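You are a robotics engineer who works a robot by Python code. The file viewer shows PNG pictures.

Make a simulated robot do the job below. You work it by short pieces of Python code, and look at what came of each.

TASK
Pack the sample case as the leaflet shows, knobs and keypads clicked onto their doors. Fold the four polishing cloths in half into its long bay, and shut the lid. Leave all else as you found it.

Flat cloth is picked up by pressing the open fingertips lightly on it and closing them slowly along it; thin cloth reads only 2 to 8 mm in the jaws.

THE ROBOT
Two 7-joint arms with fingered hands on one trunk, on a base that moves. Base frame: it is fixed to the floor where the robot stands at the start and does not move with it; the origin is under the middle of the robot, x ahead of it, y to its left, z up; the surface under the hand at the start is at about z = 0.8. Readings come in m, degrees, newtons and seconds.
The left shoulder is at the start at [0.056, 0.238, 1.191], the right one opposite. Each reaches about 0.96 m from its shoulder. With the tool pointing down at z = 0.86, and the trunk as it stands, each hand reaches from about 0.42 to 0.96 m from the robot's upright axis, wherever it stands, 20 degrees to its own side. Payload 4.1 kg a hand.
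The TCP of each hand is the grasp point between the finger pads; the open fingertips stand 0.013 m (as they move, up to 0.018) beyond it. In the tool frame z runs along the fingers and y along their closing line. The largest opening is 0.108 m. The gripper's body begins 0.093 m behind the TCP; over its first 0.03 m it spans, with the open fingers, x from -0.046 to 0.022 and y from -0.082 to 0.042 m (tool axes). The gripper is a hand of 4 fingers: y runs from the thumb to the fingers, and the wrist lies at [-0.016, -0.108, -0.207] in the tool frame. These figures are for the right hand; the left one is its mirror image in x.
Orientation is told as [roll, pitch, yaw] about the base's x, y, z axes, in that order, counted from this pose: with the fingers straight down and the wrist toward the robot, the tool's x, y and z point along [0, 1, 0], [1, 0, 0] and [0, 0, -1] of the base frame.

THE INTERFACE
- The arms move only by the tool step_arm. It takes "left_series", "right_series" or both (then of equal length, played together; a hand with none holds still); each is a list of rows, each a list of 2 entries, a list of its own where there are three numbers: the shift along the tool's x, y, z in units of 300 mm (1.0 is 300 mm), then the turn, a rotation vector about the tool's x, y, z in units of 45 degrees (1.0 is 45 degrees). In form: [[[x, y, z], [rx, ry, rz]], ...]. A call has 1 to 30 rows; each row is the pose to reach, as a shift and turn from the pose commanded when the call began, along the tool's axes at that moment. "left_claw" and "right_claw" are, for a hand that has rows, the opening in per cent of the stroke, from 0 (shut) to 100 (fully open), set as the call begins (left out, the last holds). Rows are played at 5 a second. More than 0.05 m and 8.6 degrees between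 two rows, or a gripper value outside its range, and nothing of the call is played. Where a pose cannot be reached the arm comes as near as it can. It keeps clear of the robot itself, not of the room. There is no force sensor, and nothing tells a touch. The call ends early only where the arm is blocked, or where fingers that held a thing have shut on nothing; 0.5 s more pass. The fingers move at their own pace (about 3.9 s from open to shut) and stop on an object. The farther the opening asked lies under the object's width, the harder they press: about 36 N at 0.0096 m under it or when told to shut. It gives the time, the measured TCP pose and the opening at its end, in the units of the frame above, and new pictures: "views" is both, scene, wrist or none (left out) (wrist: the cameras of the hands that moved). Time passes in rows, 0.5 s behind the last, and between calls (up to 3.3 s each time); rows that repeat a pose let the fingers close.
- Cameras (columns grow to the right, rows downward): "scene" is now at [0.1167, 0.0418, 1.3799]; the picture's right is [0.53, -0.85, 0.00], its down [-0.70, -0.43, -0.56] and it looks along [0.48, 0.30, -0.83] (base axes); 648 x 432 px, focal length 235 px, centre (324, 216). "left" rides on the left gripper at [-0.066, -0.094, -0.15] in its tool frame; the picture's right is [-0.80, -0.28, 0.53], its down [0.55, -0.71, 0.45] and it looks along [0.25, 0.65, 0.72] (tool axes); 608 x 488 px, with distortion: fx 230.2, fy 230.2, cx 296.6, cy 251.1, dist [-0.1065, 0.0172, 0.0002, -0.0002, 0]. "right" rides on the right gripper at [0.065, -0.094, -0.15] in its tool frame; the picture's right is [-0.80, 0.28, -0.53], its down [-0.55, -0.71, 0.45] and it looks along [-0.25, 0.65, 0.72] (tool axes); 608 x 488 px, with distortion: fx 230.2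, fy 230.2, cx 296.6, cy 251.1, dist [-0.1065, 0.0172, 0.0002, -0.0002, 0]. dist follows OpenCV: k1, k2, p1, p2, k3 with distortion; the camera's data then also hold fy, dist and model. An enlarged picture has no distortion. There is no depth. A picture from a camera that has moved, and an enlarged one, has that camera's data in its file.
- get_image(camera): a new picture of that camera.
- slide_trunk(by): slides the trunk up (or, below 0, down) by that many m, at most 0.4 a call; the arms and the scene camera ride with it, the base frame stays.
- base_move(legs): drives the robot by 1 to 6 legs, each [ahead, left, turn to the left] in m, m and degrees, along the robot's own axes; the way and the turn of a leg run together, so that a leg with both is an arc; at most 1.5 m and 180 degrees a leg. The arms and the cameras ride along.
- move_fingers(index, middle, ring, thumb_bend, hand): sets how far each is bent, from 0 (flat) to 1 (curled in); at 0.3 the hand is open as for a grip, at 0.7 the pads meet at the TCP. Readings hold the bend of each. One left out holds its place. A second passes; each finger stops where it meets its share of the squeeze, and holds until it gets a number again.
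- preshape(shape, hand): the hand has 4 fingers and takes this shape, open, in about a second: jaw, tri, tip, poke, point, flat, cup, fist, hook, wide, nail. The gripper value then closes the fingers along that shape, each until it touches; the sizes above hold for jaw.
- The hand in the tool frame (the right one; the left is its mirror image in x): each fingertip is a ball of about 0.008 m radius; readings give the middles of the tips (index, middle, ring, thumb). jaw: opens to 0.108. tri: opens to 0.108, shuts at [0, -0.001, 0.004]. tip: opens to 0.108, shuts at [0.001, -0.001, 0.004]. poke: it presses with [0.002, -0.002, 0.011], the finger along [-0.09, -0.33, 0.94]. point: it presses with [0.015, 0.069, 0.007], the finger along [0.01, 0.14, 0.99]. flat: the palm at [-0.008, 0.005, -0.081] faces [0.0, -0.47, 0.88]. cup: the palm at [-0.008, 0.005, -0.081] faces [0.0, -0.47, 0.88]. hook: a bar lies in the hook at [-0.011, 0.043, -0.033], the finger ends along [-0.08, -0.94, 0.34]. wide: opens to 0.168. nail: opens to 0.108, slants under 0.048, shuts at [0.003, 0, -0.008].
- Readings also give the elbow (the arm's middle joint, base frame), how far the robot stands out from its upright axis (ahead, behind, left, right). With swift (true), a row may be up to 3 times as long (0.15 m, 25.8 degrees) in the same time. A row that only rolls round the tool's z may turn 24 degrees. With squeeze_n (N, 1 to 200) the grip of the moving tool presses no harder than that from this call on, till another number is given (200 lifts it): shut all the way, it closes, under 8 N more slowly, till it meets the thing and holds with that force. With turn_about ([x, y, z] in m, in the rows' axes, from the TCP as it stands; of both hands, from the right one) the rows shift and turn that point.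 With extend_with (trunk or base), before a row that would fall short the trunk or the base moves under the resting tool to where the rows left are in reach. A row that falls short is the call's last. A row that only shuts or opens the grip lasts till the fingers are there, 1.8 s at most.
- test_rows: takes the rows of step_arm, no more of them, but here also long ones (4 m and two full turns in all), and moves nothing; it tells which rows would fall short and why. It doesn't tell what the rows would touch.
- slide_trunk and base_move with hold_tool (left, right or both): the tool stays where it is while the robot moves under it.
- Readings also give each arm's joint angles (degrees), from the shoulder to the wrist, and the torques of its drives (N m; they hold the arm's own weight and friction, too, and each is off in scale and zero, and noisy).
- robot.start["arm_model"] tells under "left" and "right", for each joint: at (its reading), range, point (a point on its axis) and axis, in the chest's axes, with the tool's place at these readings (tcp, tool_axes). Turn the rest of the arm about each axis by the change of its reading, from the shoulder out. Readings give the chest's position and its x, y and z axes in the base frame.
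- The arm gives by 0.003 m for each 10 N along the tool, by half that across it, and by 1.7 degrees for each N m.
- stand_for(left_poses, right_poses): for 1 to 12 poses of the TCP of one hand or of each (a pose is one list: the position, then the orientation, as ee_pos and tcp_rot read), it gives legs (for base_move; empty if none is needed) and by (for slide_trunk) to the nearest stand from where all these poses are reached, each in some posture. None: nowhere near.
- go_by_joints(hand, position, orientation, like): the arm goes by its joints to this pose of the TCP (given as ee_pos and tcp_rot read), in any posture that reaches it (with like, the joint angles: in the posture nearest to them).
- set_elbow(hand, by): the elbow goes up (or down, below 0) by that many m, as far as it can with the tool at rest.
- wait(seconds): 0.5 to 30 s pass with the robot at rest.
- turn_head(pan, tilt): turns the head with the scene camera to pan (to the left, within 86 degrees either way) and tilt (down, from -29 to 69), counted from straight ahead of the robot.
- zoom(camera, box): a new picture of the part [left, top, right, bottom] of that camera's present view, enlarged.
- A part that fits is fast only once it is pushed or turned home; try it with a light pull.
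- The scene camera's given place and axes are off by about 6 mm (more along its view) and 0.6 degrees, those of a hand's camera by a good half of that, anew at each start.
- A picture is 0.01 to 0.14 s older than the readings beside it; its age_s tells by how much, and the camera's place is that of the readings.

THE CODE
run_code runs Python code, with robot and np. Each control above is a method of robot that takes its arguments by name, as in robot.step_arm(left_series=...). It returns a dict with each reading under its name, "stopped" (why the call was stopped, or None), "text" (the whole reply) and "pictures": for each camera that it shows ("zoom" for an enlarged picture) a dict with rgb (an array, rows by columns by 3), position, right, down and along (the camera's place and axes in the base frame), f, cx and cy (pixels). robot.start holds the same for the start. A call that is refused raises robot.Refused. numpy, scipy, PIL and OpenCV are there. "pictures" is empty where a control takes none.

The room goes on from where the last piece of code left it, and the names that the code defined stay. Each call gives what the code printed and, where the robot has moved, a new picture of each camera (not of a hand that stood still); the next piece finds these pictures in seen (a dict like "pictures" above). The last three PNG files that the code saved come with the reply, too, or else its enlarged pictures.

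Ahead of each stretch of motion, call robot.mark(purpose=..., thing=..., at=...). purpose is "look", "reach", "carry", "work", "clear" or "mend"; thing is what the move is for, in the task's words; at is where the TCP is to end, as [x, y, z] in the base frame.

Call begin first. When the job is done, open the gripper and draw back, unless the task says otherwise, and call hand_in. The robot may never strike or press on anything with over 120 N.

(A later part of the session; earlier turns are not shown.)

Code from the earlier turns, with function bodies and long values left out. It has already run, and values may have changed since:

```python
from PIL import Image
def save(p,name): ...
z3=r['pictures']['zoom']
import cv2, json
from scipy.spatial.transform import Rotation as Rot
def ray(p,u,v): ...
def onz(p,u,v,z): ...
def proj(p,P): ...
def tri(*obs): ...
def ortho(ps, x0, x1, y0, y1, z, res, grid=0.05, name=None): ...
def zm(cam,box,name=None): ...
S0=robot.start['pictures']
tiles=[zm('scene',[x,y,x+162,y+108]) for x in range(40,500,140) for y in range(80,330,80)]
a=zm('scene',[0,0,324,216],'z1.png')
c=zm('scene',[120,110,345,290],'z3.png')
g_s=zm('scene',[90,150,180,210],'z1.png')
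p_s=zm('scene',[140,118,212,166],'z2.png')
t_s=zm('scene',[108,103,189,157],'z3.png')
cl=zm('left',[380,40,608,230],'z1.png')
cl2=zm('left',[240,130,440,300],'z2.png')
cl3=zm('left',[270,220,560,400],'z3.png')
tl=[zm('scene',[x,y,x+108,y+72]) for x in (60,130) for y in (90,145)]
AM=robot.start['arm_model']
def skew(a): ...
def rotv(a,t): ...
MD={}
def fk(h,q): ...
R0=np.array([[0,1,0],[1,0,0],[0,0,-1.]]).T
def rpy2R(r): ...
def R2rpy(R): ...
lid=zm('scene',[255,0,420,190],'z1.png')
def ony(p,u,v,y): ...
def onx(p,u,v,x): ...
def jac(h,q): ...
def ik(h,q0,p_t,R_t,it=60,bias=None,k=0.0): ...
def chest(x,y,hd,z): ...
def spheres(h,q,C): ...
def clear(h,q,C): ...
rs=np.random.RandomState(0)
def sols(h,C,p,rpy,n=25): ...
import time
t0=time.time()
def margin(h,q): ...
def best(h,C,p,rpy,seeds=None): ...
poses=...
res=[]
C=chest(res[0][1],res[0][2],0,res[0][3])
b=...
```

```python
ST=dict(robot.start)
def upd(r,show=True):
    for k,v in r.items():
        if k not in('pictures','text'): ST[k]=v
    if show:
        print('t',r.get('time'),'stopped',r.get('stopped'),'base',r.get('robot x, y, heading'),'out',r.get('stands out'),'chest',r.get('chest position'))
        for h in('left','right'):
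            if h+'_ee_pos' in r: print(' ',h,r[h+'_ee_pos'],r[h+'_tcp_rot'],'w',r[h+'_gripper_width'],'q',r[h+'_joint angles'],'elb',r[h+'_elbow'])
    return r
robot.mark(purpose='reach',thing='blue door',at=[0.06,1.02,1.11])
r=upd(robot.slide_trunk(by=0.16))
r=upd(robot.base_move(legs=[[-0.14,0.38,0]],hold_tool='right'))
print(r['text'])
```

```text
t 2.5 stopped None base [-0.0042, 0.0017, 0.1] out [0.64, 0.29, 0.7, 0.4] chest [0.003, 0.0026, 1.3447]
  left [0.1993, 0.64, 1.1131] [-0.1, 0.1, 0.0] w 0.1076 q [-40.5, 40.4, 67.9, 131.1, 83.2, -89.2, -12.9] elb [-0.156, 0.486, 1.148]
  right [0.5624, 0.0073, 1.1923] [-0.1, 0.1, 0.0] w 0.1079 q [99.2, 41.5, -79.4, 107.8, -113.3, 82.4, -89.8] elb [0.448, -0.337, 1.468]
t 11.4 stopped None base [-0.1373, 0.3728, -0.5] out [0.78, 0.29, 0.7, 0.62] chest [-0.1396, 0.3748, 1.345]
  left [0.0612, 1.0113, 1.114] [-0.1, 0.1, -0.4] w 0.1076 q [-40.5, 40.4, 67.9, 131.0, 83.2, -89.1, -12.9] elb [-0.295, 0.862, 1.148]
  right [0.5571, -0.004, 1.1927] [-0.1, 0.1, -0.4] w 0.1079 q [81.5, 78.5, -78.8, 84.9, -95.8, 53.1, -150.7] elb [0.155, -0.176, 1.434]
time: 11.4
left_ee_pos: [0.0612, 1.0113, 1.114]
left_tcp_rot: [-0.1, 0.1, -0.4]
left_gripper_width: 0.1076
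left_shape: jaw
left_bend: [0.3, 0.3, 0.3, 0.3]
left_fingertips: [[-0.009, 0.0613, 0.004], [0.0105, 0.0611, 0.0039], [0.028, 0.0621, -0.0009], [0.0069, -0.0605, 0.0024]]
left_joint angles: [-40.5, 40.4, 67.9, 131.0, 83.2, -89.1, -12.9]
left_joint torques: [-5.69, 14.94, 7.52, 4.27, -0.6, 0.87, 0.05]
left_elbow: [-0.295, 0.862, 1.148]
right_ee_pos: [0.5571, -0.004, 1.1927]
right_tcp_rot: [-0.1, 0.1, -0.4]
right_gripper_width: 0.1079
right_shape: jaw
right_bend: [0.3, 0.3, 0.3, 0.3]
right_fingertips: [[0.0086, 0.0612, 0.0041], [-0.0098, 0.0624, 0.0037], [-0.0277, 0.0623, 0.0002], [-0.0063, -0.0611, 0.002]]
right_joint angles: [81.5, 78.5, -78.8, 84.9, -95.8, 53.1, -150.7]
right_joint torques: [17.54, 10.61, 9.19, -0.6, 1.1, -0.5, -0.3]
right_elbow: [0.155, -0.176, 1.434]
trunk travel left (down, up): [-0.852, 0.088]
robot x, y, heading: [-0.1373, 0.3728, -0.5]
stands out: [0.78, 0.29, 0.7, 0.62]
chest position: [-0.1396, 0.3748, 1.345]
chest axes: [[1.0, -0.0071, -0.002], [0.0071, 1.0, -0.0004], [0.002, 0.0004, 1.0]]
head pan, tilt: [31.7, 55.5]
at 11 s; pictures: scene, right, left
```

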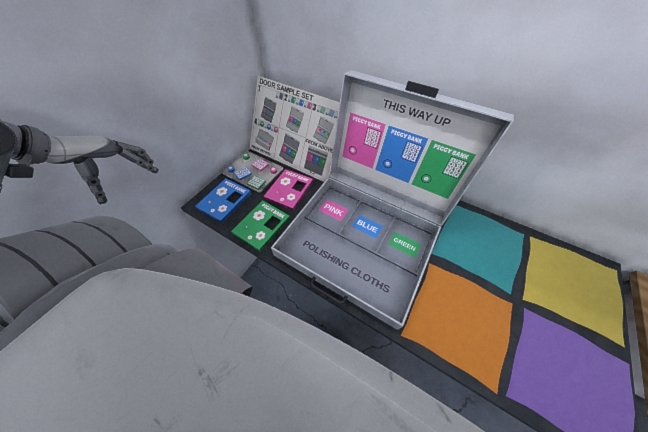

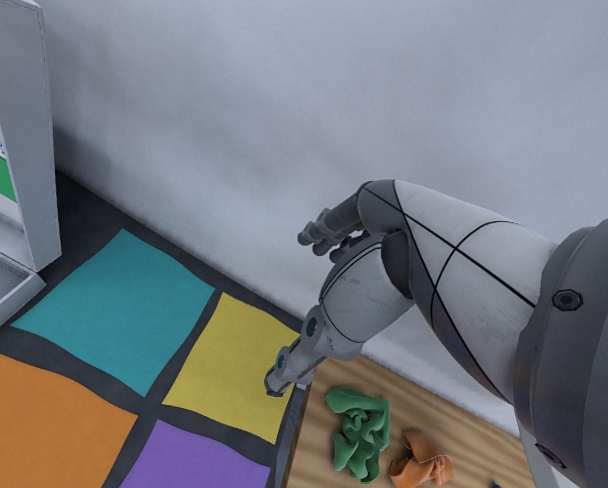

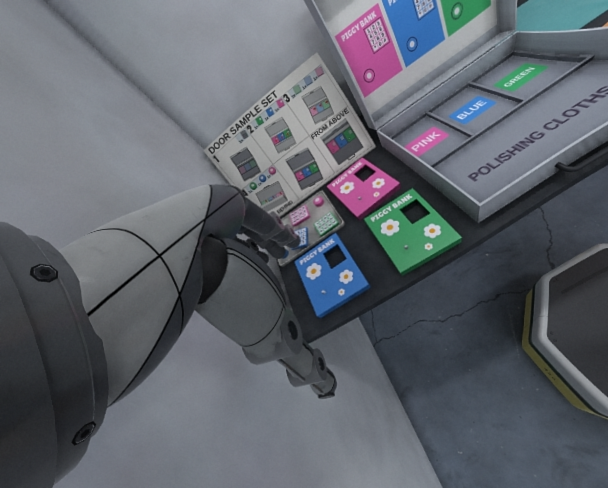

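```python
S1={k:v for k,v in seen.items()}
lf=zm('scene',[235,70,345,185],'z1.png')
lf2=zm('left',[275,95,385,205],'z2.png')
d1s=zm('scene',[185,145,330,255],'z3.png')
```

```text
at 11 s; pictures: z1.png, z2.png, z3.png
```

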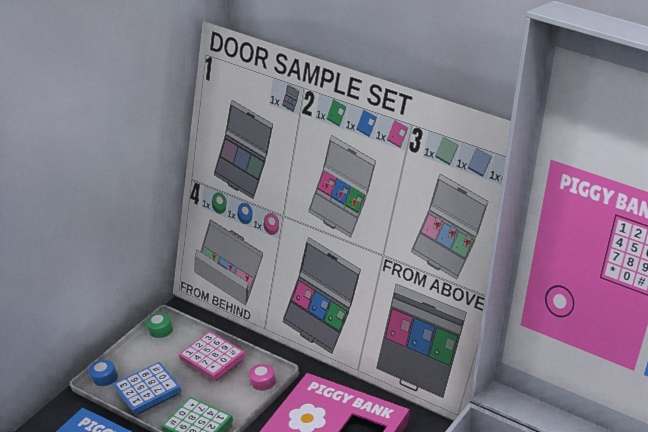

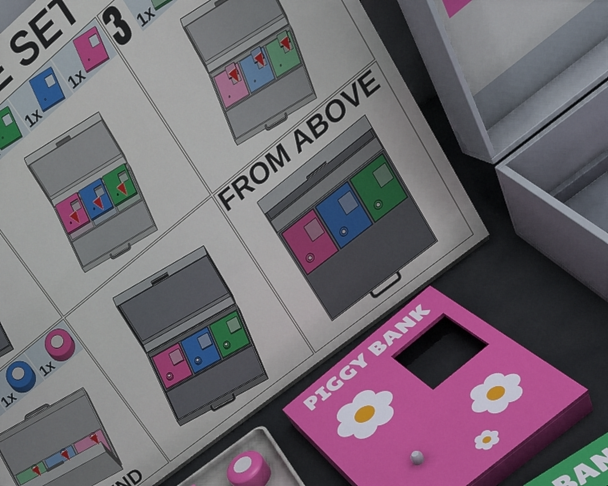

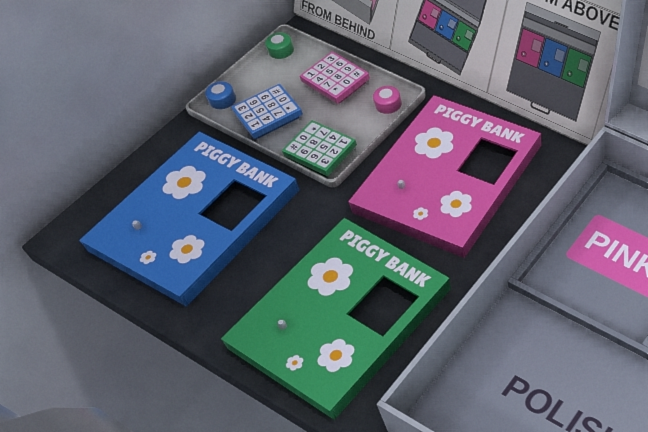

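```python
def tpose(h): return np.array(ST[h+'_ee_pos']),rpy2R(ST[h+'_tcp_rot'])
def draw_tips(p,h,name,r=0.008,extra=None):
    im=np.ascontiguousarray(np.asarray(p['rgb']).astype(np.uint8)).copy(); t,R=tpose(h)
    for f in ST[h+'_fingertips']:
        X=t+R@np.array(f); d=X-p['position']; d/=np.linalg.norm(d); a=np.cross(d,[0.3,0.5,0.8]); a/=np.linalg.norm(a); b_=np.cross(d,a)
        th=np.linspace(0,2*np.pi,40)[:,None]; uv=proj(p,X+r*(a*np.cos(th)+b_*np.sin(th)))
        cv2.polylines(im,[(uv*16).astype(np.int32)],True,(255,255,0),1,cv2.LINE_AA,4)
    Image.fromarray(im).save(name)
f1=zm('left',[240,200,330,272]); draw_tips(f1,'left','z1.png')
f2=zm('left',[270,340,360,412]); draw_tips(f2,'left','z2.png')
f3=zm('scene',[70,140,175,210]); draw_tips(f3,'left','z3.png')
```

```text
at 11 s; pictures: z1.png, z2.png, z3.png
```

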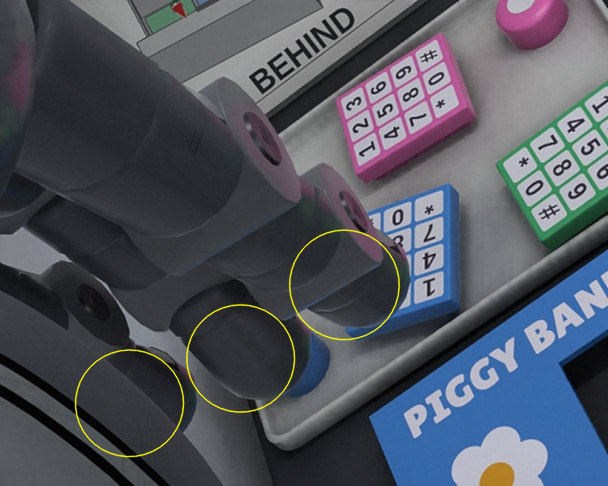

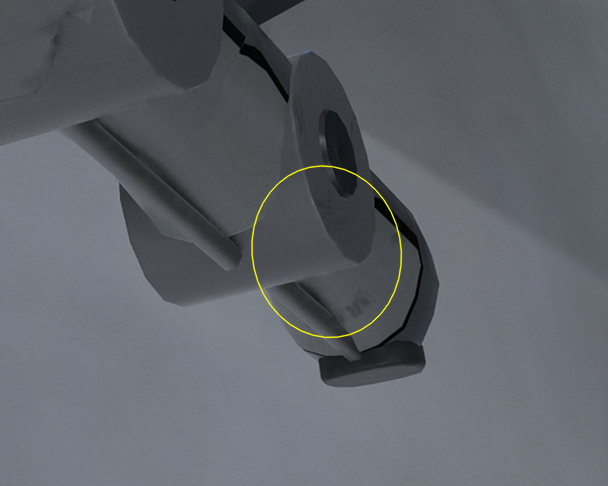

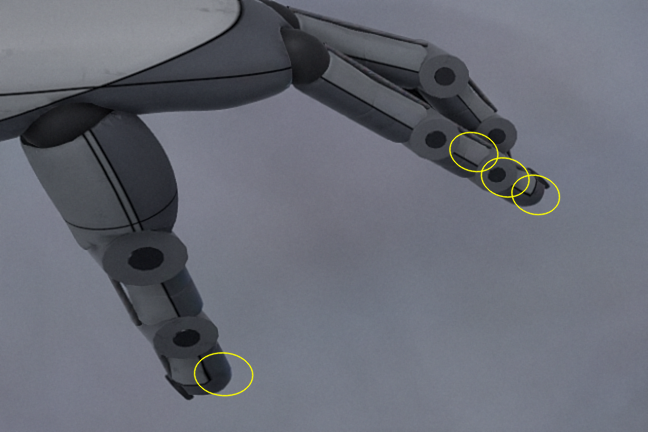

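```python
from scipy.optimize import least_squares
def tiles_of(cam,x0,y0,x1,y1,k=5):
    W,H=(648,432) if cam=='scene' else (608,488); w,h=W/k,H/k; out=[]
    nx=max(1,int(np.ceil((x1-x0-w)/(0.75*w)))+1); ny=max(1,int(np.ceil((y1-y0-h)/(0.75*h)))+1)
    for x in np.linspace(x0,max(x0,x1-w),nx):
        for y in np.linspace(y0,max(y0,y1-h),ny):
            out.append(zm(cam,[x,y,min(W,x+w),min(H,y+h)]))
    return out
VIEWS={'s0':dict(cam='scene',stand=0,pics=tiles+tl+[g_s,p_s,t_s,c,lid,a]),'l0':dict(cam='left',stand=0,pics=[b,cl,cl2,cl3,z3,S0['left']])}
VIEWS['s1']=dict(cam='scene',stand=1,pics=tiles_of('scene',185,70,520,330))
VIEWS['l1']=dict(cam='left',stand=1,pics=tiles_of('left',200,0,608,320,k=4))
def patch(pics,X,ex,ey,n,res):
    g=(np.arange(2*n+1)-n)*res; P=X+g[None,:,None]*ex+g[:,None,None]*ey; bst=None
    for p in pics:
        cs=proj(p,P[[0,0,-1,-1],[0,-1,0,-1]]); h,w=p['rgb'].shape[:2]
        if (cs[:,0]>0).all() and (cs[:,0]<w-1).all() and (cs[:,1]>0).all() and (cs[:,1]<h-1).all():
            if bst is None or p['f']>bst['f']: bst=p
    if bst is None: return None,None
    uv=proj(bst,P).astype(np.float32)
    im=cv2.remap(np.asarray(bst['rgb']).astype(np.uint8),uv[...,0].copy(),uv[...,1].copy(),cv2.INTER_CUBIC)
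    return cv2.GaussianBlur(cv2.cvtColor(im,cv2.COLOR_RGB2GRAY).astype(np.float32),(0,0),1.2),bst
def match(T,pics,X,ex,ey,res,srch,thr=0.85):
    n=T.shape[0]//2; I,p=patch(pics,X,ex,ey,n+srch,res)
    if I is None: return None
    M=cv2.matchTemplate(I,T,cv2.TM_CCOEFF_NORMED); i,j=np.unravel_index(M.argmax(),M.shape)
    if M[i,j]<thr or min(i,j)==0 or max(i,j)==2*srch: return None
    sp=lambda a,b_,c_:0.5*(a-c_)/(a-2*b_+c_)
    dj=j-srch+sp(*M[i,j-1:j+2]); di=i-srch+sp(*M[i-1:i+2,j]); return p,proj(p,X+res*(dj*ex+di*ey)),M[i,j]
EX=np.array([0,-1.,0]);EY=np.array([-1.,0,0])
FE={}
P1=S1['scene']
def addf(name,X,ex=EX,ey=EY,n=28,res=0.0005):
    T,p=patch(VIEWS['s1']['pics'],X,ex,ey,n,res)
    if T is not None: FE[name]=dict(X=X,ex=ex,ey=ey,T=T,res=res,obs={'s1':(p,proj(p,X))})
for nm,uv in dict(b1=(184,182),b2=(187,248),b3=(149,258),g1=(329,276),g2=(336,355),g3=(294,363),p1=(433,142),p2=(456,203),p3=(420,214),bt1=(212,152),bt2=(255,176),gt1=(362,245),gt2=(407,273),pt1=(455,114),pt2=(500,133)).items():
    addf('door_'+nm,onz(d1s,*uv,0.825))
for nm,uv in dict(pk=(334,75),bk=(267,107),gk=(320,145)).items(): addf('tray_'+nm,onz(d1s,*uv,0.826),n=44)
for i,uv in enumerate([(329,206),(340,213),(361,223),(374,231),(399,241),(411,248),(309,246),(323,254),(338,262),(362,275),(380,286)]): addf('case_%d'%i,onz(P1,*uv,0.81),n=36)
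ld=np.array([0.208,0,0.978]); ln=np.array([-0.978,0,0.208])
def onpl(p,u,v,X0,n):
    o,d=ray(p,u,v); return o+d*((X0-o)@n)/(d@n)
for i,uv in enumerate([(353,149),(386,162),(426,177),(364,121),(404,135),(447,151),(392,107),(412,113),(431,119)]): addf('lid_%d'%i,onpl(P1,*uv,np.array([0.583,0,0.85]),ln),EX,-ld,n=36,res=0.0007)
for i,uv in enumerate([(230,45),(290,70),(385,98),(310,105),(415,142),(195,200),(215,300),(410,275),(460,297)]): addf('leaf_%d'%i,onx(lf,*uv,0.542),EX,np.array([0,0,-1.]),n=36)
def track(v,srch=40,pre=None,thr=0.85):
    k=0
    for nm,f in FE.items():
        if pre and not nm.startswith(pre): continue
        m=match(f['T'],VIEWS[v]['pics'],f['X'],f['ex'],f['ey'],f['res'],srch,thr)
        if m: f['obs'][v]=m[:2]; k+=1
    return k
for v in('s0','l0','l1'): print(v,track(v))
for nm,f in FE.items():
    if len(f['obs'])>1:
        X,e=tri(*[(p,*uv) for p,uv in f['obs'].values()]); print(nm,list(f['obs']),X,e)
```

```text
s0 32
Traceback (most recent call last):
  File "code13", line 49, in track
    m=match(f['T'],VIEWS[v]['pics'],f['X'],f['ex'],f['ey'],f['res'],srch,thr)
  File "code13", line 24, in match
    n=T.shape[0]//2; I,p=patch(pics,X,ex,ey,n+srch,res)
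                         ~~~~~^^^^^^^^^^^^^^^^^^^^^^^^^
  File "code13", line 16, in patch
    cs=proj(p,P[[0,0,-1,-1],[0,-1,0,-1]]); h,w=p['rgb'].shape[:2]
  File "code3", line 15, in proj
    P=np.asarray(P,float); q=P-np.array(p['position'])
                                        ~^^^^^^^^^^^^
TypeError: tuple indices must be integers or slices, not str
at 11 s; pictures: 076_zoom.png, 077_zoom.png, 078_zoom.png
```

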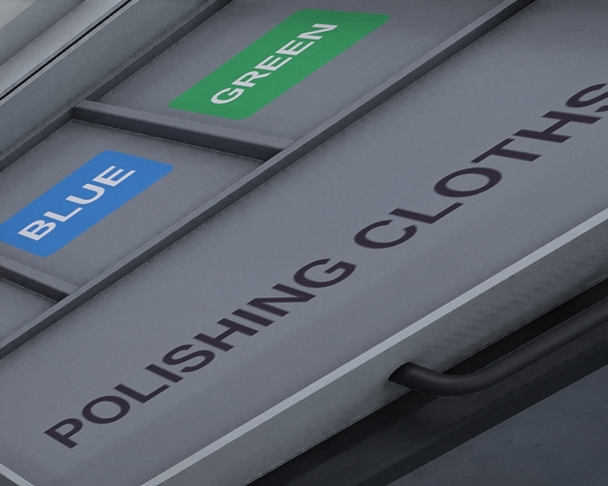

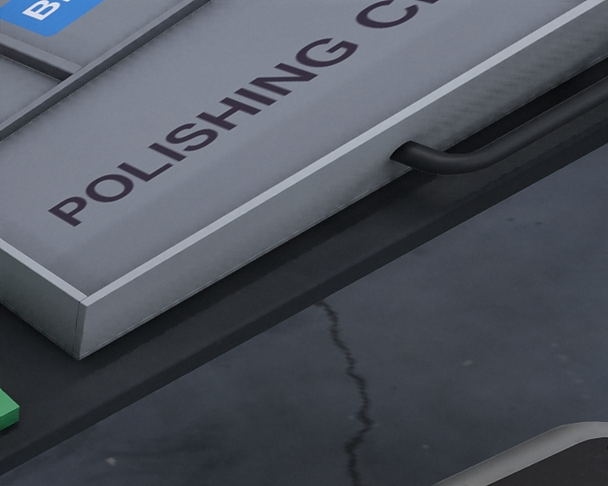

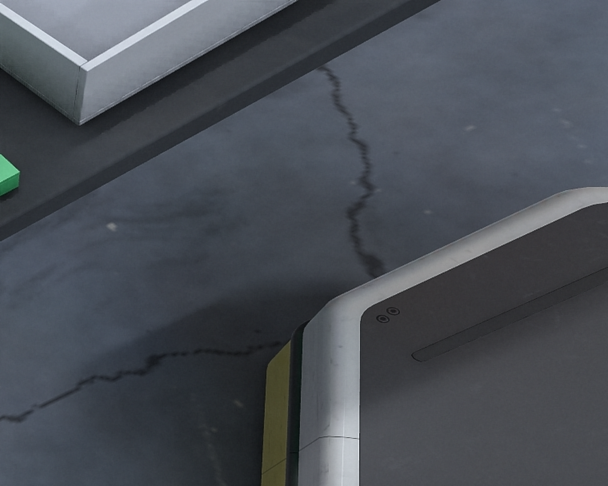

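```python
for v in VIEWS.values(): v['pics']=[p for p in v['pics'] if isinstance(p,dict) and 'rgb' in p]
for v in('l0','l1'): print(v,track(v))
CAL={'scene':np.zeros(6),'left':np.zeros(6),'right':np.zeros(6)}; SERR={}
def axes(p):
    A=np.array([p['right'],p['down'],p['along']]).T; U,_,Vt=np.linalg.svd(A); return U@Vt
def corr(p,cam,cal=None,dv=None):
    c_=(CAL[cam] if cal is None else cal); A=axes(p); pos=np.array(p['position'])+A@c_[:3]; A=A@Rot.from_rotvec(c_[3:]).as_matrix()
    if dv is not None: pos=pos+dv[:3]; A=Rot.from_rotvec(dv[3:]).as_matrix()@A
    q=dict(p); q.update(position=pos,right=A[:,0],down=A[:,1],along=A[:,2]); return q
EXTRA=[]   # (view,pic,uv,X,sigma m)
def BA(verbose=True,sv=(0.0006,0.0012)):
    names=[n for n,f in FE.items() if len(f['obs'])>1]; vs=list(VIEWS); cams=['scene','left','right']
    ob=[]
    for i,n in enumerate(names):
        for v,(p,uv) in FE[n]['obs'].items():
            o,d=ray(p,*uv); A=axes(p); ob.append((i,vs.index(v),o,A,A.T@d))
    I=np.array([o[0] for o in ob]);V=np.array([o[1] for o in ob]);O=np.array([o[2] for o in ob]);A=np.array([o[3] for o in ob]);D=np.array([o[4] for o in ob])
    Cm=np.array([cams.index(VIEWS[vs[v]]['cam']) for v in V]); nv=len(vs)
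    def rays(x):
        cal=x[:18].reshape(3,6); dv=x[18:].reshape(nv,6)
        o=O+np.einsum('nij,nj->ni',A,cal[Cm,:3])+dv[V,:3]
        d=Rot.from_rotvec(dv[V,3:]).apply(np.einsum('nij,nj->ni',A,Rot.from_rotvec(cal[Cm,3:]).apply(D))); return o,d
    w=np.ones(len(I))
    def pts(o,d):
        M=np.eye(3)-d[:,:,None]*d[:,None,:]; AA=np.zeros((len(names),3,3)); bb=np.zeros((len(names),3))
        np.add.at(AA,I,M*w[:,None,None]); np.add.at(bb,I,np.einsum('nij,nj->ni',M,o)*w[:,None]); X=np.linalg.solve(AA+1e-9*np.eye(3),bb[...,None])[...,0]
        return X,np.einsum('nij,nj->ni',M,X[I]-o)
    sig=np.r_[[.0035,.0035,.006,.006,.006,.006],[.002,.002,.0035,.0035,.0035,.0035]*2,np.tile([sv[0]]*3+[sv[1]]*3,nv)]
    def res(x):
        X,e=pts(*rays(x)); out=[(e*np.sqrt(w)[:,None]).ravel()/0.0004,x/sig]
        for v,p,uv,Xk,s in EXTRA:
            o,d=ray(corr(p,None,x[:18].reshape(3,6)[cams.index(VIEWS[v]['cam'])],x[18:].reshape(nv,6)[vs.index(v)] if VIEWS[v]['cam']=='scene' else None),*uv); out.append(np.cross(d,Xk-o)/s)
        return np.concatenate(out)
    x=np.zeros(18+6*nv)
    for it in range(4):
        s=least_squares(res,x,x_scale=sig); x=s.x; X,e=pts(*rays(x)); en=np.linalg.norm(e,axis=1); w=1/(1+(en/0.0006)**2)**(1 if it<2 else 2)
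    for i,cn in enumerate(cams): CAL[cn]=x[6*i:6*i+6]
    for i,v in enumerate(vs): SERR[v]=x[18+6*i:24+6*i]
    for i,n in enumerate(names): FE[n]['P']=X[i]; FE[n]['err']=en[I==i].max()
    sd=np.sqrt(np.diag(np.linalg.inv(s.jac.T@s.jac)))
    if verbose:
        print('median err mm',np.median(en)*1e3,'n',len(en),'bad',(en>0.001).sum())
        for i,cn in enumerate(cams): print(cn,np.round(CAL[cn]*1e3,1),'sd',np.round(sd[6*i:6*i+6]*1e3,1))
        for v in vs: print(v,np.round(SERR[v]*1e3,1))
BA()
for n,f in FE.items():
    if 'P' in f: print(n,list(f['obs']),f['P'],round(f['err']*1e3,2))
```

```text
l0 19
l1 29
median err mm 0.05930839858093993 n 118 bad 0
scene [-1.6  3.2  5.5  0.1  0.5  3.9] sd [2.  2.2 3.1 2.9 2.  1.9]
left [-0.6 -1.1 -1.1  0.6  2.9 -2.8] sd [1.8 1.8 3.  2.5 2.2 1.8]
right [ 0.  0.  0. -0.  0. -0.] sd [2.  2.  3.5 3.5 3.5 3.5]
s0 [ 0.1 -0.  -0.1  0.2 -0.  -0. ]
l0 [ 0.1  0.1 -0.  -0.4 -0.1  0.6]
s1 [-0.1  0.1  0.  -0.2  0.1 -0.1]
l1 [-0.  -0.1  0.1 -0.1  0.2 -0.5]
door_b1 ['s1', 'l0', 'l1'] [0.2833 1.0744 0.823 ] 0.26
door_b2 ['s1', 'l0', 'l1'] [0.2245 1.0119 0.8231] 0.09
door_b3 ['s1', 'l0', 'l1'] [0.1973 1.0342 0.8232] 0.04
door_g1 ['s1', 's0', 'l0', 'l1'] [0.2692 0.8742 0.8231] 0.21
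door_g2 ['s1', 's0', 'l0', 'l1'] [0.2066 0.8139 0.823 ] 0.12
door_g3 ['s1', 's0', 'l0', 'l1'] [0.1813 0.8403 0.823 ] 0.08
door_p1 ['s1', 's0', 'l1'] [0.456  0.8917 0.823 ] 0.08
door_p2 ['s1', 's0', 'l1'] [0.4018 0.8237 0.8229] 0.08
door_p3 ['s1', 's0', 'l1'] [0.3724 0.8459 0.823 ] 0.08
door_bt1 ['s1', 's0', 'l1'] [0.3277 1.0789 0.8229] 0.23
door_bt2 ['s1', 'l1'] [0.3259 1.0184 0.823 ] 0.01
door_gt1 ['s1', 'l1'] [0.3134 0.8707 0.8231] 0.0
door_gt2 ['s1', 'l1'] [0.3095 0.8139 0.8231] 0.04
door_pt1 ['s1', 's0', 'l1'] [0.5004 0.8955 0.8229] 0.09
door_pt2 ['s1', 's0', 'l1'] [0.5023 0.8392 0.8229] 0.07
tray_pk ['s1', 's0', 'l1'] [0.4798 1.0438 0.8236] 0.01
tray_bk ['s1', 's0'] [0.405  1.0736 0.8236] 0.01
tray_gk ['s1', 's0', 'l1'] [0.3919 0.9892 0.8236] 0.03
case_0 ['s1', 's0', 'l1'] [0.4473 0.6796 0.8099] 0.14
case_1 ['s1', 's0', 'l0', 'l1'] [0.44   0.6274 0.81  ] 0.26
case_2 ['s1', 's0', 'l0', 'l1'] [0.4404 0.5402 0.8099] 0.16
case_3 ['s1', 's0', 'l0', 'l1'] [0.4335 0.4854 0.81  ] 0.23
case_4 ['s1', 's0', 'l0', 'l1'] [0.4413 0.3945 0.81  ] 0.05
case_5 ['s1', 's0', 'l0', 'l1'] [0.4367 0.3498 0.81  ] 0.05
case_6 ['s1', 's0', 'l0', 'l1'] [0.2641 0.6517 0.8098] 0.16
case_7 ['s1', 's0', 'l0', 'l1'] [0.2631 0.5951 0.8103] 0.28
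case_8 ['s1', 's0', 'l0', 'l1'] [0.264  0.5379 0.8101] 0.2
case_9 ['s1', 's0', 'l0', 'l1'] [0.2648 0.451  0.8101] 0.23
case_10 ['s1', 's0', 'l0'] [0.2615 0.3879 0.8101] 0.12
lid_0 ['s1', 's0', 'l0', 'l1'] [0.6038 0.6749 0.9742] 0.23
lid_1 ['s1', 's0', 'l0', 'l1'] [0.6032 0.5478 0.973 ] 0.38
lid_2 ['s1', 's0'] [0.6029 0.409  0.9744] 0.03
lid_3 ['s1', 's0', 'l0'] [0.6262 0.6582 1.0787] 0.25
lid_4 ['s1', 's0'] [0.6251 0.5219 1.0778] 0.05
lid_5 ['s1', 's0'] [0.6237 0.3894 1.0743] 0.02
lid_6 ['s1', 's0'] [0.6393 0.5829 1.1427] 0.03
lid_7 ['s1', 's0'] [0.6391 0.5221 1.143 ] 0.03
lid_8 ['s1', 's0'] [0.6388 0.4668 1.1428] 0.01
at 11 s; pictures: none, as the robot has not moved
```

```python
def cp(v): return [corr(p,VIEWS[v]['cam'],dv=SERR.get(v)) for p in sorted(VIEWS[v]['pics'],key=lambda p:p['f'])]
ortho(cp('s1'),0.15,0.36,0.76,1.13,0.823,0.0003,grid=0.02,name='o1.png');
ortho(cp('s1'),0.33,0.55,0.78,1.17,0.823,0.0003,grid=0.02,name='o2.png');
ortho(cp('s1'),0.32,0.57,0.27,0.77,0.818,0.0004,grid=0.02,name='o3.png');
```

```text
at 11 s; pictures: o1.png, o2.png, o3.png
```

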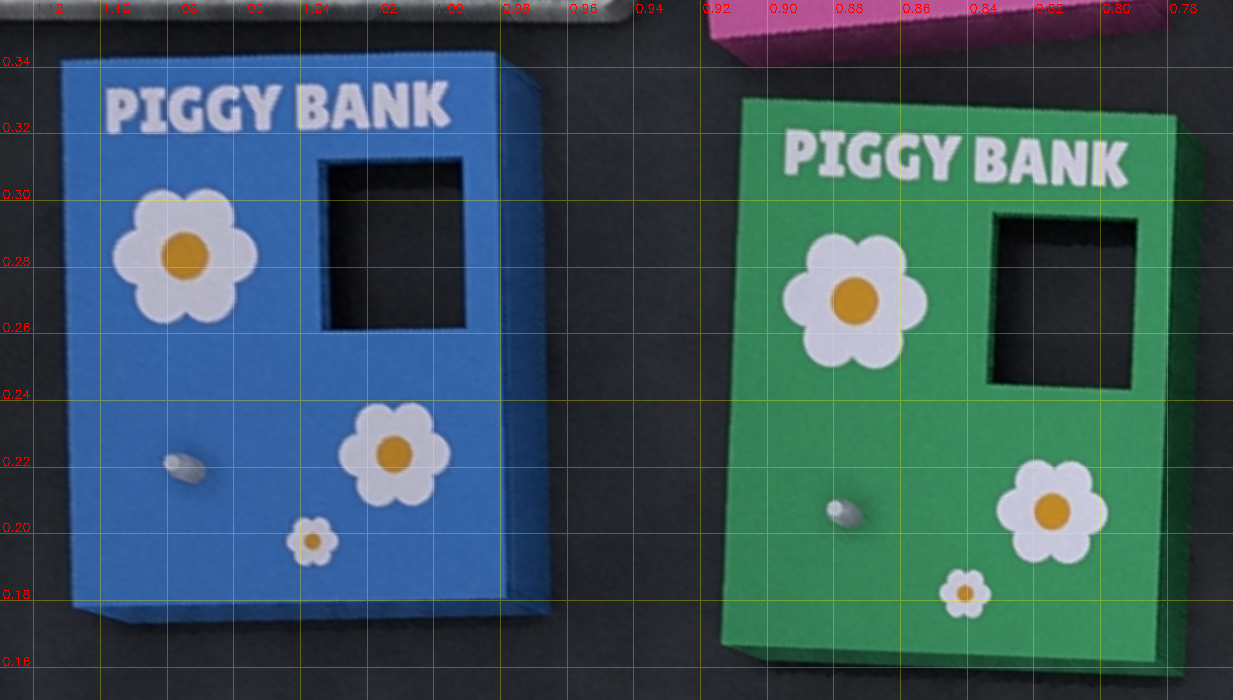

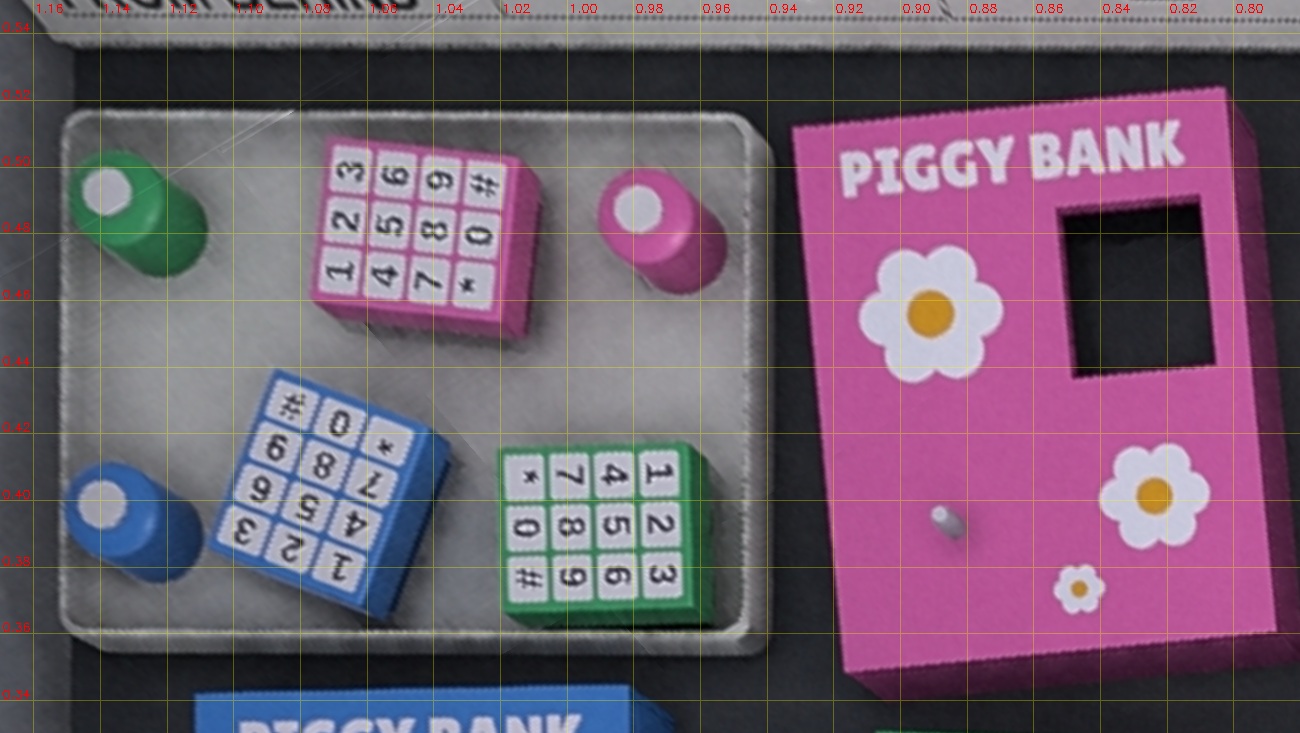

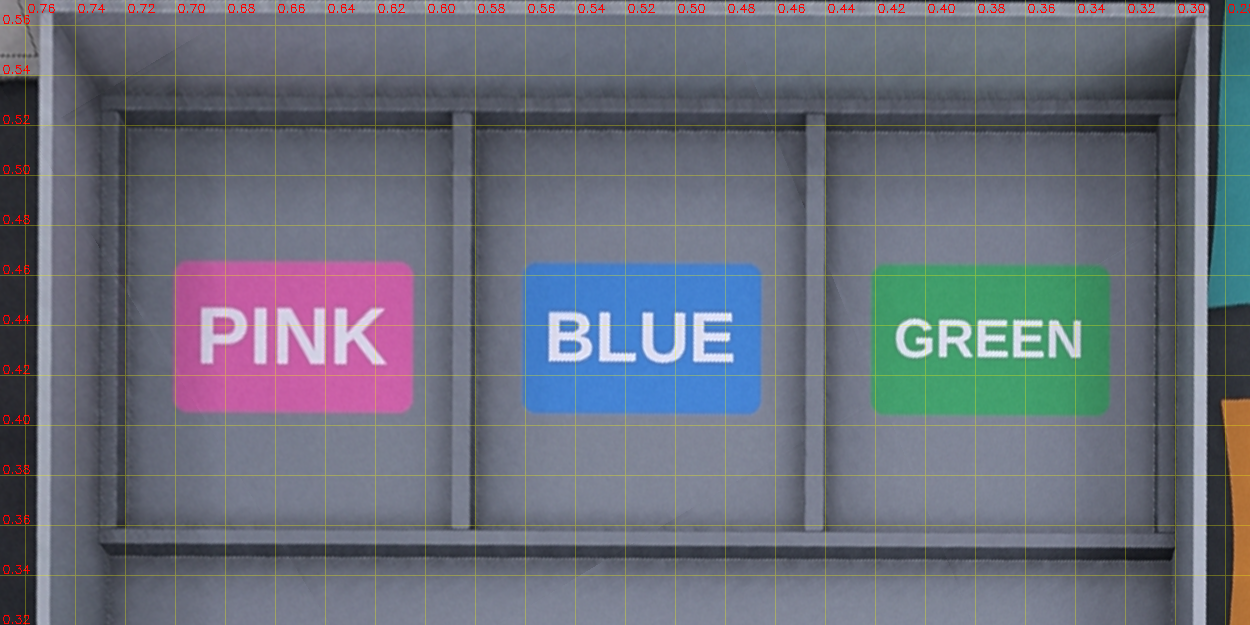

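```python
from scipy.spatial.transform import Slerp
CMD={}
def sync(h): CMD[h]=tpose(h)
sync('left');sync('right')
def RR(a): return rpy2R([0,0,a]) if np.isscalar(a) else (rpy2R(a) if np.shape(a)==(3,) else np.array(a))
def dense(start,wps,rad):
    Ps=[start[0]]+[np.array(w[0],float) for w in wps]; Rs=[start[1]]+[RR(w[1]) for w in wps]; n=len(wps); K=200
    t=np.linspace(0,n,K*n+1); P=np.stack([np.interp(t,np.arange(n+1),np.array(Ps)[:,i]) for i in range(3)],1)
    for i in range(1,n):
        la=np.linalg.norm(Ps[i]-Ps[i-1]); lb=np.linalg.norm(Ps[i+1]-Ps[i]); r=min(rad,0.5*la,0.5*lb)
        if r<1e-4: continue
        ia=int(round(K*(i-r/la))); ib=int(round(K*(i+r/lb))); A_,B_=P[ia].copy(),P[ib].copy()
        u=np.r_[np.linspace(0,0.5,K*i-ia+1),np.linspace(0.5,1,ib-K*i+1)[1:]][:,None]
        P[ia:ib+1]=(1-u)**2*A_+2*u*(1-u)*Ps[i]+u**2*B_
    return t,P,Slerp(np.arange(n+1),Rot.from_matrix(Rs))(t)
def plan(paths,v=0.04,vr=7.5,rad=0.05,vend=None,vstart=None,acc=0.016):
    # paths: {hand:[(pos,rot[,vmax]),...]} with equal numbers of waypoints -> {hand:[(p,R),...]} one per row
    D={h:dense(CMD[h],w,rad) for h,w in paths.items()}; w0=list(paths.values())[0]; t=list(D.values())[0][0]
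    ds=np.max([np.maximum(np.linalg.norm(np.diff(P,axis=0),axis=1),np.degrees((R[:-1].inv()*R[1:]).magnitude())*0.04/vr) for _,P,R in D.values()],0)+1e-9
    s=np.r_[0,np.cumsum(ds)]; vm=np.array([w[2] if len(w)>2 else v for w in w0])[np.minimum(t.astype(int),len(w0)-1)].astype(float)
    vm[0]=min(vm[0],vstart or 0.006); vm[-1]=min(vm[-1],vend or 0.004)
    for i in range(1,len(s)): vm[i]=min(vm[i],np.sqrt(vm[i-1]**2+2*acc*ds[i-1]))
    for i in range(len(s)-2,-1,-1): vm[i]=min(vm[i],np.sqrt(vm[i+1]**2+2*acc*ds[i]))
    T=np.r_[0,np.cumsum(ds/(0.5*(vm[1:]+vm[:-1])))]; N=max(1,int(np.ceil(T[-1]))); tt=np.interp(np.linspace(0,T[-1],N+1)[1:],T,t)
    return {h:list(zip(np.stack([np.interp(tt,t,P[:,i]) for i in range(3)],1),Slerp(t,R)(np.clip(tt,0,t[-1])).as_matrix())) for h,(_,P,R) in D.items()}
def torows(h,seq):
    p0,Rz=CMD[h]; return [[(Rz.T@(p-p0)/0.3).tolist(),(Rot.from_matrix(Rz.T@R).as_rotvec()/np.radians(45)).tolist()] for p,R in seq]
def play(seqs,claw=None,hold=0,show=True,resync=True,**kw):
    seqs={h:s+[s[-1]]*hold for h,s in seqs.items()}; N=len(list(seqs.values())[0]); k=int(np.ceil(N/30)); m=int(np.ceil(N/k))
    for i in range(0,N,m):
        a_=dict(kw)
        for h,s in seqs.items():
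            a_[h+'_series']=torows(h,s[i:i+m])
            if claw is not None and i==0:
                cv_=claw.get(h) if isinstance(claw,dict) else claw
                if cv_ is not None: a_[h+'_claw']=float(cv_)
        r=robot.step_arm(**a_); upd(r,False)
        for h,s in seqs.items(): CMD[h]=s[i:i+m][-1]
        if r['stopped']:
            print('STOPPED',r['stopped']); [sync(h) for h in seqs]; break
    for h in seqs:
        p,R=tpose(h); dp=p-CMD[h][0]; dr=np.degrees(Rot.from_matrix(R@CMD[h][1].T).as_rotvec())
        if show: print(f"t{r['time']} N{N} {h}",ST[h+'_ee_pos'],ST[h+'_tcp_rot'],'w',ST[h+'_gripper_width'],'dev mm',np.round(dp*1e3,1),np.round(dr,1),'q',np.round(ST[h+'_joint angles']),'elb',ST[h+'_elbow'],'out',ST['stands out'],'cz',ST['chest position'][2])
        if resync and np.linalg.norm(dp)<0.004 and np.linalg.norm(dr)<1.0 and resync=='meas': sync(h)
    return r
def curC(): return np.array(ST['chest position']),Rot.from_euler('z',ST['robot x, y, heading'][2],degrees=True).as_matrix()
def sim(seqs,show=True):
    C_=curC()
    for h,s in seqs.items():
        q=np.array(ST[h+'_joint angles']); cs=[];mg=[];er=[]
        for p,R in s:
            q,e=ik(h,q,C_[1].T@(p-C_[0]),C_[1].T@R); cs.append(clear(h,q,C_)); mg.append(margin(h,q)); er.append(e)
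        print('sim',h,'N',len(s),'q end',q.round(0),'clear wall/lid/z/body',np.min(cs,0).round(3),'margin',round(min(mg)),'err',round(max(er),4))
    idx=np.unique(np.linspace(0,len(s)-1,min(30,len(s))).round().astype(int))
    r=robot.test_rows(**{h+'_series':torows(h,[s[i] for i in idx]) for h,s in seqs.items()}); print(r['text'][:600])
def go(h,wps,claw=None,hold=0,**kw):
    pk={k:kw.pop(k) for k in list(kw) if k in('v','vr','rad','vend','vstart','acc')}
    return play(plan({h:wps},**pk),claw,hold,**kw)
def Rz(a): return Rot.from_euler('z',a,degrees=True).as_matrix()
DOOR={}
for nm,px in dict(green=[(742,97),(1177,115),(722,644),(1155,661)],blue=[(61,60),(496,51),(72,606),(507,597)]).items():
    Q=np.array([[0.36-r_*0.0003,1.13-c_*0.0003] for c_,r_ in px]); d=Q[0]+Q[1]-Q[2]-Q[3]; DOOR[nm]=(np.r_[Q.mean(0),0.823],np.degrees(np.arctan2(d[1],d[0])))
Q=np.array([[0.55-r_*0.0003,1.17-c_*0.0003] for c_,r_ in [(792,127),(1225,86),(844,672),(1277,631)]]); d=Q[0]+Q[1]-Q[2]-Q[3]; DOOR['pink']=(np.r_[Q.mean(0),0.823],np.degrees(np.arctan2(d[1],d[0])))
print(DOOR)
# door-frame places of the printed features
for nm,k in(('blue','b'),('green','g'),('pink','p')):
    for j in('1','2','3','t1','t2'):
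        f=FE['door_'+k+j]; f['loc']=Rz(-DOOR[nm][1])@(f['P']-DOOR[nm][0]); f['loc'][2]=0; f['yaw0']=DOOR[nm][1]
robot.mark(purpose='reach',thing='blue door',at=[0.22,1.012,0.87])
r=upd(robot.preshape(shape='tri',hand='left'),False); print(ST['left_fingertips'],ST['left_bend'],ST['left_gripper_width'])
sq=plan({'left':[([0.218,1.012,0.875],DOOR['blue'][1])]}); sim(sq)
```

```text
{'green': (array([0.2462, 0.8453, 0.823 ]), np.float64(-2.2005849579889145)), 'blue': (array([0.2615, 1.0448, 0.823 ]), np.float64(1.154154442891659)), 'pink': (array([0.4363, 0.8597, 0.823 ]), np.float64(5.450254237073621))}
[[-0.0092, 0.0611, 0.0037], [0.0105, 0.0611, 0.0039], [0.027, -0.0073, -0.0533], [0.0069, -0.0605, 0.0024]] [0.3, 0.3, 0.92, 0.31] 0.1054
sim left N 10 q end [-19.  32.  32. 106.  51. -69. -21.] clear wall/lid/z/body [0.104 0.41  0.075 0.265] margin 14 err 0.0002
every row is in reach
left fingertips at the last pose, as now bent (base frame): [[0.278, 1.003, 0.872], [0.278, 1.023, 0.872], [0.208, 1.039, 0.93], [0.156, 1.018, 0.874]]
at 12 s; pictures: scene
```

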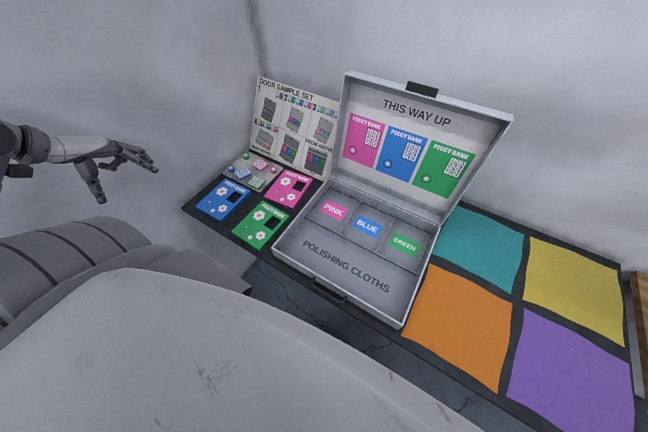

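```python
GL=np.array([-0.0413,-0.0336,0])
def door_grasp(nm):
    c_,y_=DOOR[nm]; return c_+Rz(y_)@GL,y_
g,yw=door_grasp('blue'); print(g,yw)
robot.mark(purpose='reach',thing='blue door',at=[g[0],g[1],0.826])
r=go('left',[([g[0]-0.01,g[1],0.90],yw),([g[0],g[1],0.85],yw)],claw=94)
print(ST['left_fingertips'],ST['left_bend'])
VIEWS['l2']=dict(cam='left',stand=1,pics=tiles_of('left',150,0,608,420,k=3))
print(track('l2',pre=('door','case','lid','tray'))); BA()
f1=corr(zm('left',[220,180,372,302]),'left'); draw_tips(f1,'left','z1.png')
f2=corr(zm('left',[250,300,402,422]),'left'); draw_tips(f2,'left','z2.png')
f3=corr(zm('scene',[170,150,278,222]),'scene'); draw_tips(f3,'left','z3.png')
```

```text
[0.2208 1.0104 0.823 ] 1.154154442891659
t15.4 N10 left [0.2198, 1.0105, 0.8512] [0.0, 0.2, 1.1] w 0.1017 dev mm [-1.   0.1  1.2] [-0.   0.2 -0.1] q [-18.  31.  31. 104.  50. -67. -23.] elb [-0.165, 0.821, 1.036] out [0.78, 0.29, 0.7, 0.62] cz 1.3452
[[-0.0097, 0.0588, 0.0045], [0.01, 0.0586, 0.0039], [0.0271, -0.0067, -0.06], [0.0065, -0.0585, 0.0024]] [0.32, 0.32, 0.95, 0.32]
8
median err mm 0.05550408958192628 n 126 bad 0
scene [-1.5  3.3  5.4  0.   0.4  3.9] sd [2.  2.1 3.1 2.3 1.8 1.8]
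left [-0.7 -1.  -1.2  0.6  3.  -2.8] sd [1.8 1.8 3.  2.1 1.9 1.7]
right [ 0.  0. -0.  0.  0.  0.] sd [2.  2.  3.5 3.5 3.5 3.5]
s0 [ 0.1 -0.1 -0.1  0.2 -0.  -0.1]
l0 [ 0.2  0.1 -0.1 -0.4 -0.1  0.7]
s1 [-0.1  0.1  0.  -0.1  0.1 -0.1]
l1 [-0.   0.1  0.1  0.1  0.2 -0.4]
l2 [-0.  -0.2  0.1 -0.2 -0.1 -0.3]
at 15 s; pictures: scene, left, z1.png, z2.png, z3.png
```

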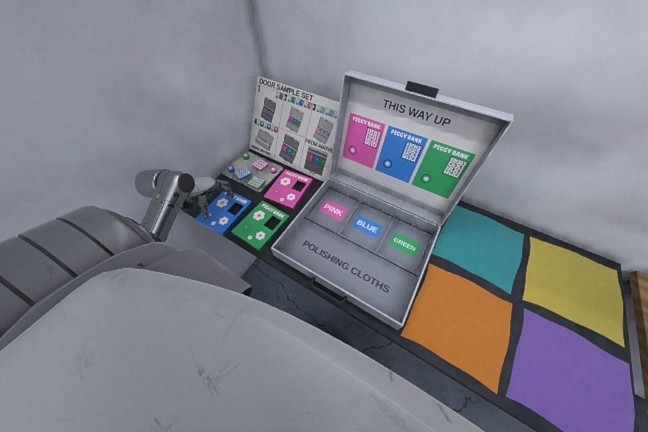

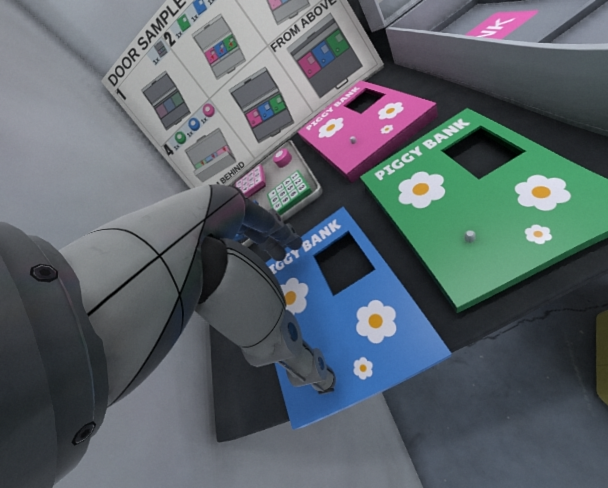

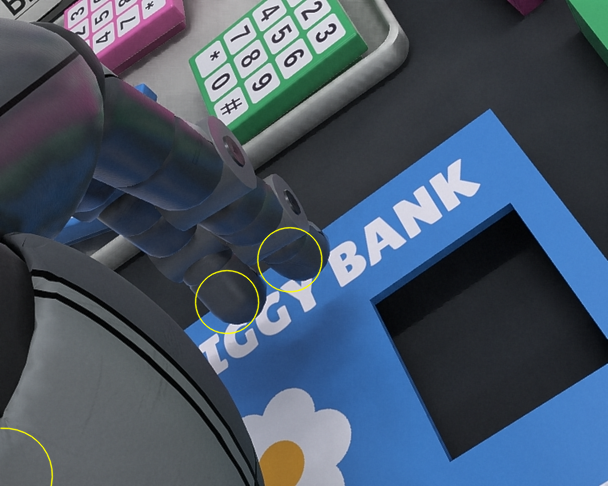

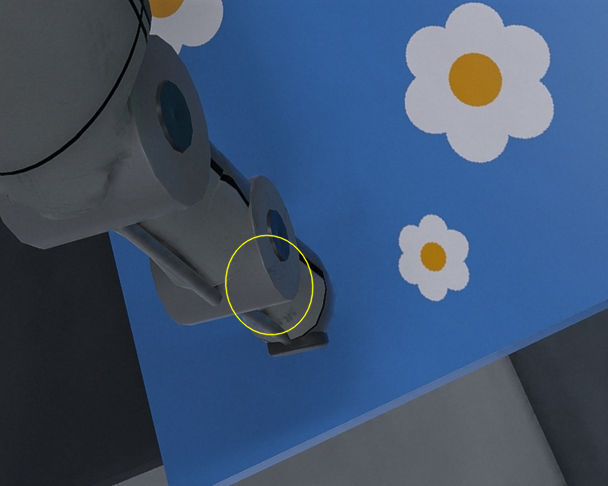

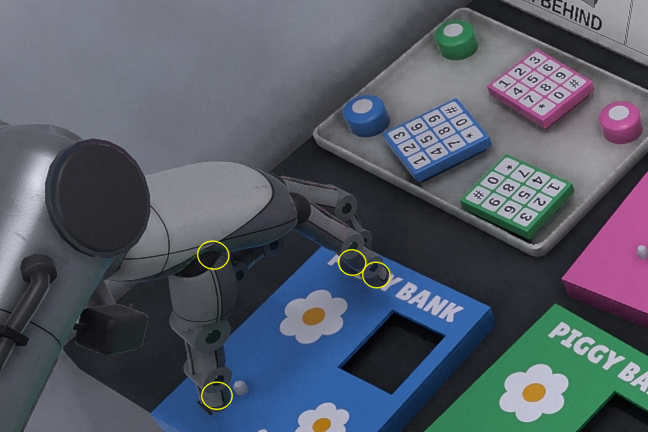

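```python
def around(cam,X,k=6):
    p=seen[cam] if cam in seen else LAST[cam]; uv=proj(p,X); W,H=(648,432) if cam=='scene' else (608,488); w,h=W/k,H/k
    x=np.clip(uv[0]-w/2,0,W-w); y=np.clip(uv[1]-h/2,0,H-h); return zm(cam,[x,y,x+w,y+h])
def tipsW(h):
    t,R=tpose(h); return t+np.array(ST[h+'_fingertips'])@R.T
tw=tipsW('left')
F1=around('left',tw[:2].mean(0),12); draw_tips(corr(F1,'left'),'left','z1.png')
F2=around('scene',tw[0],16); draw_tips(corr(F2,'scene'),'left','z2.png')
F3=around('scene',tw[3],16); draw_tips(corr(F3,'scene'),'left','z3.png')
print(F1['f'],F2['f'])
```

```text
2717.9 3713.8
at 15 s; pictures: z1.png, z2.png, z3.png
```

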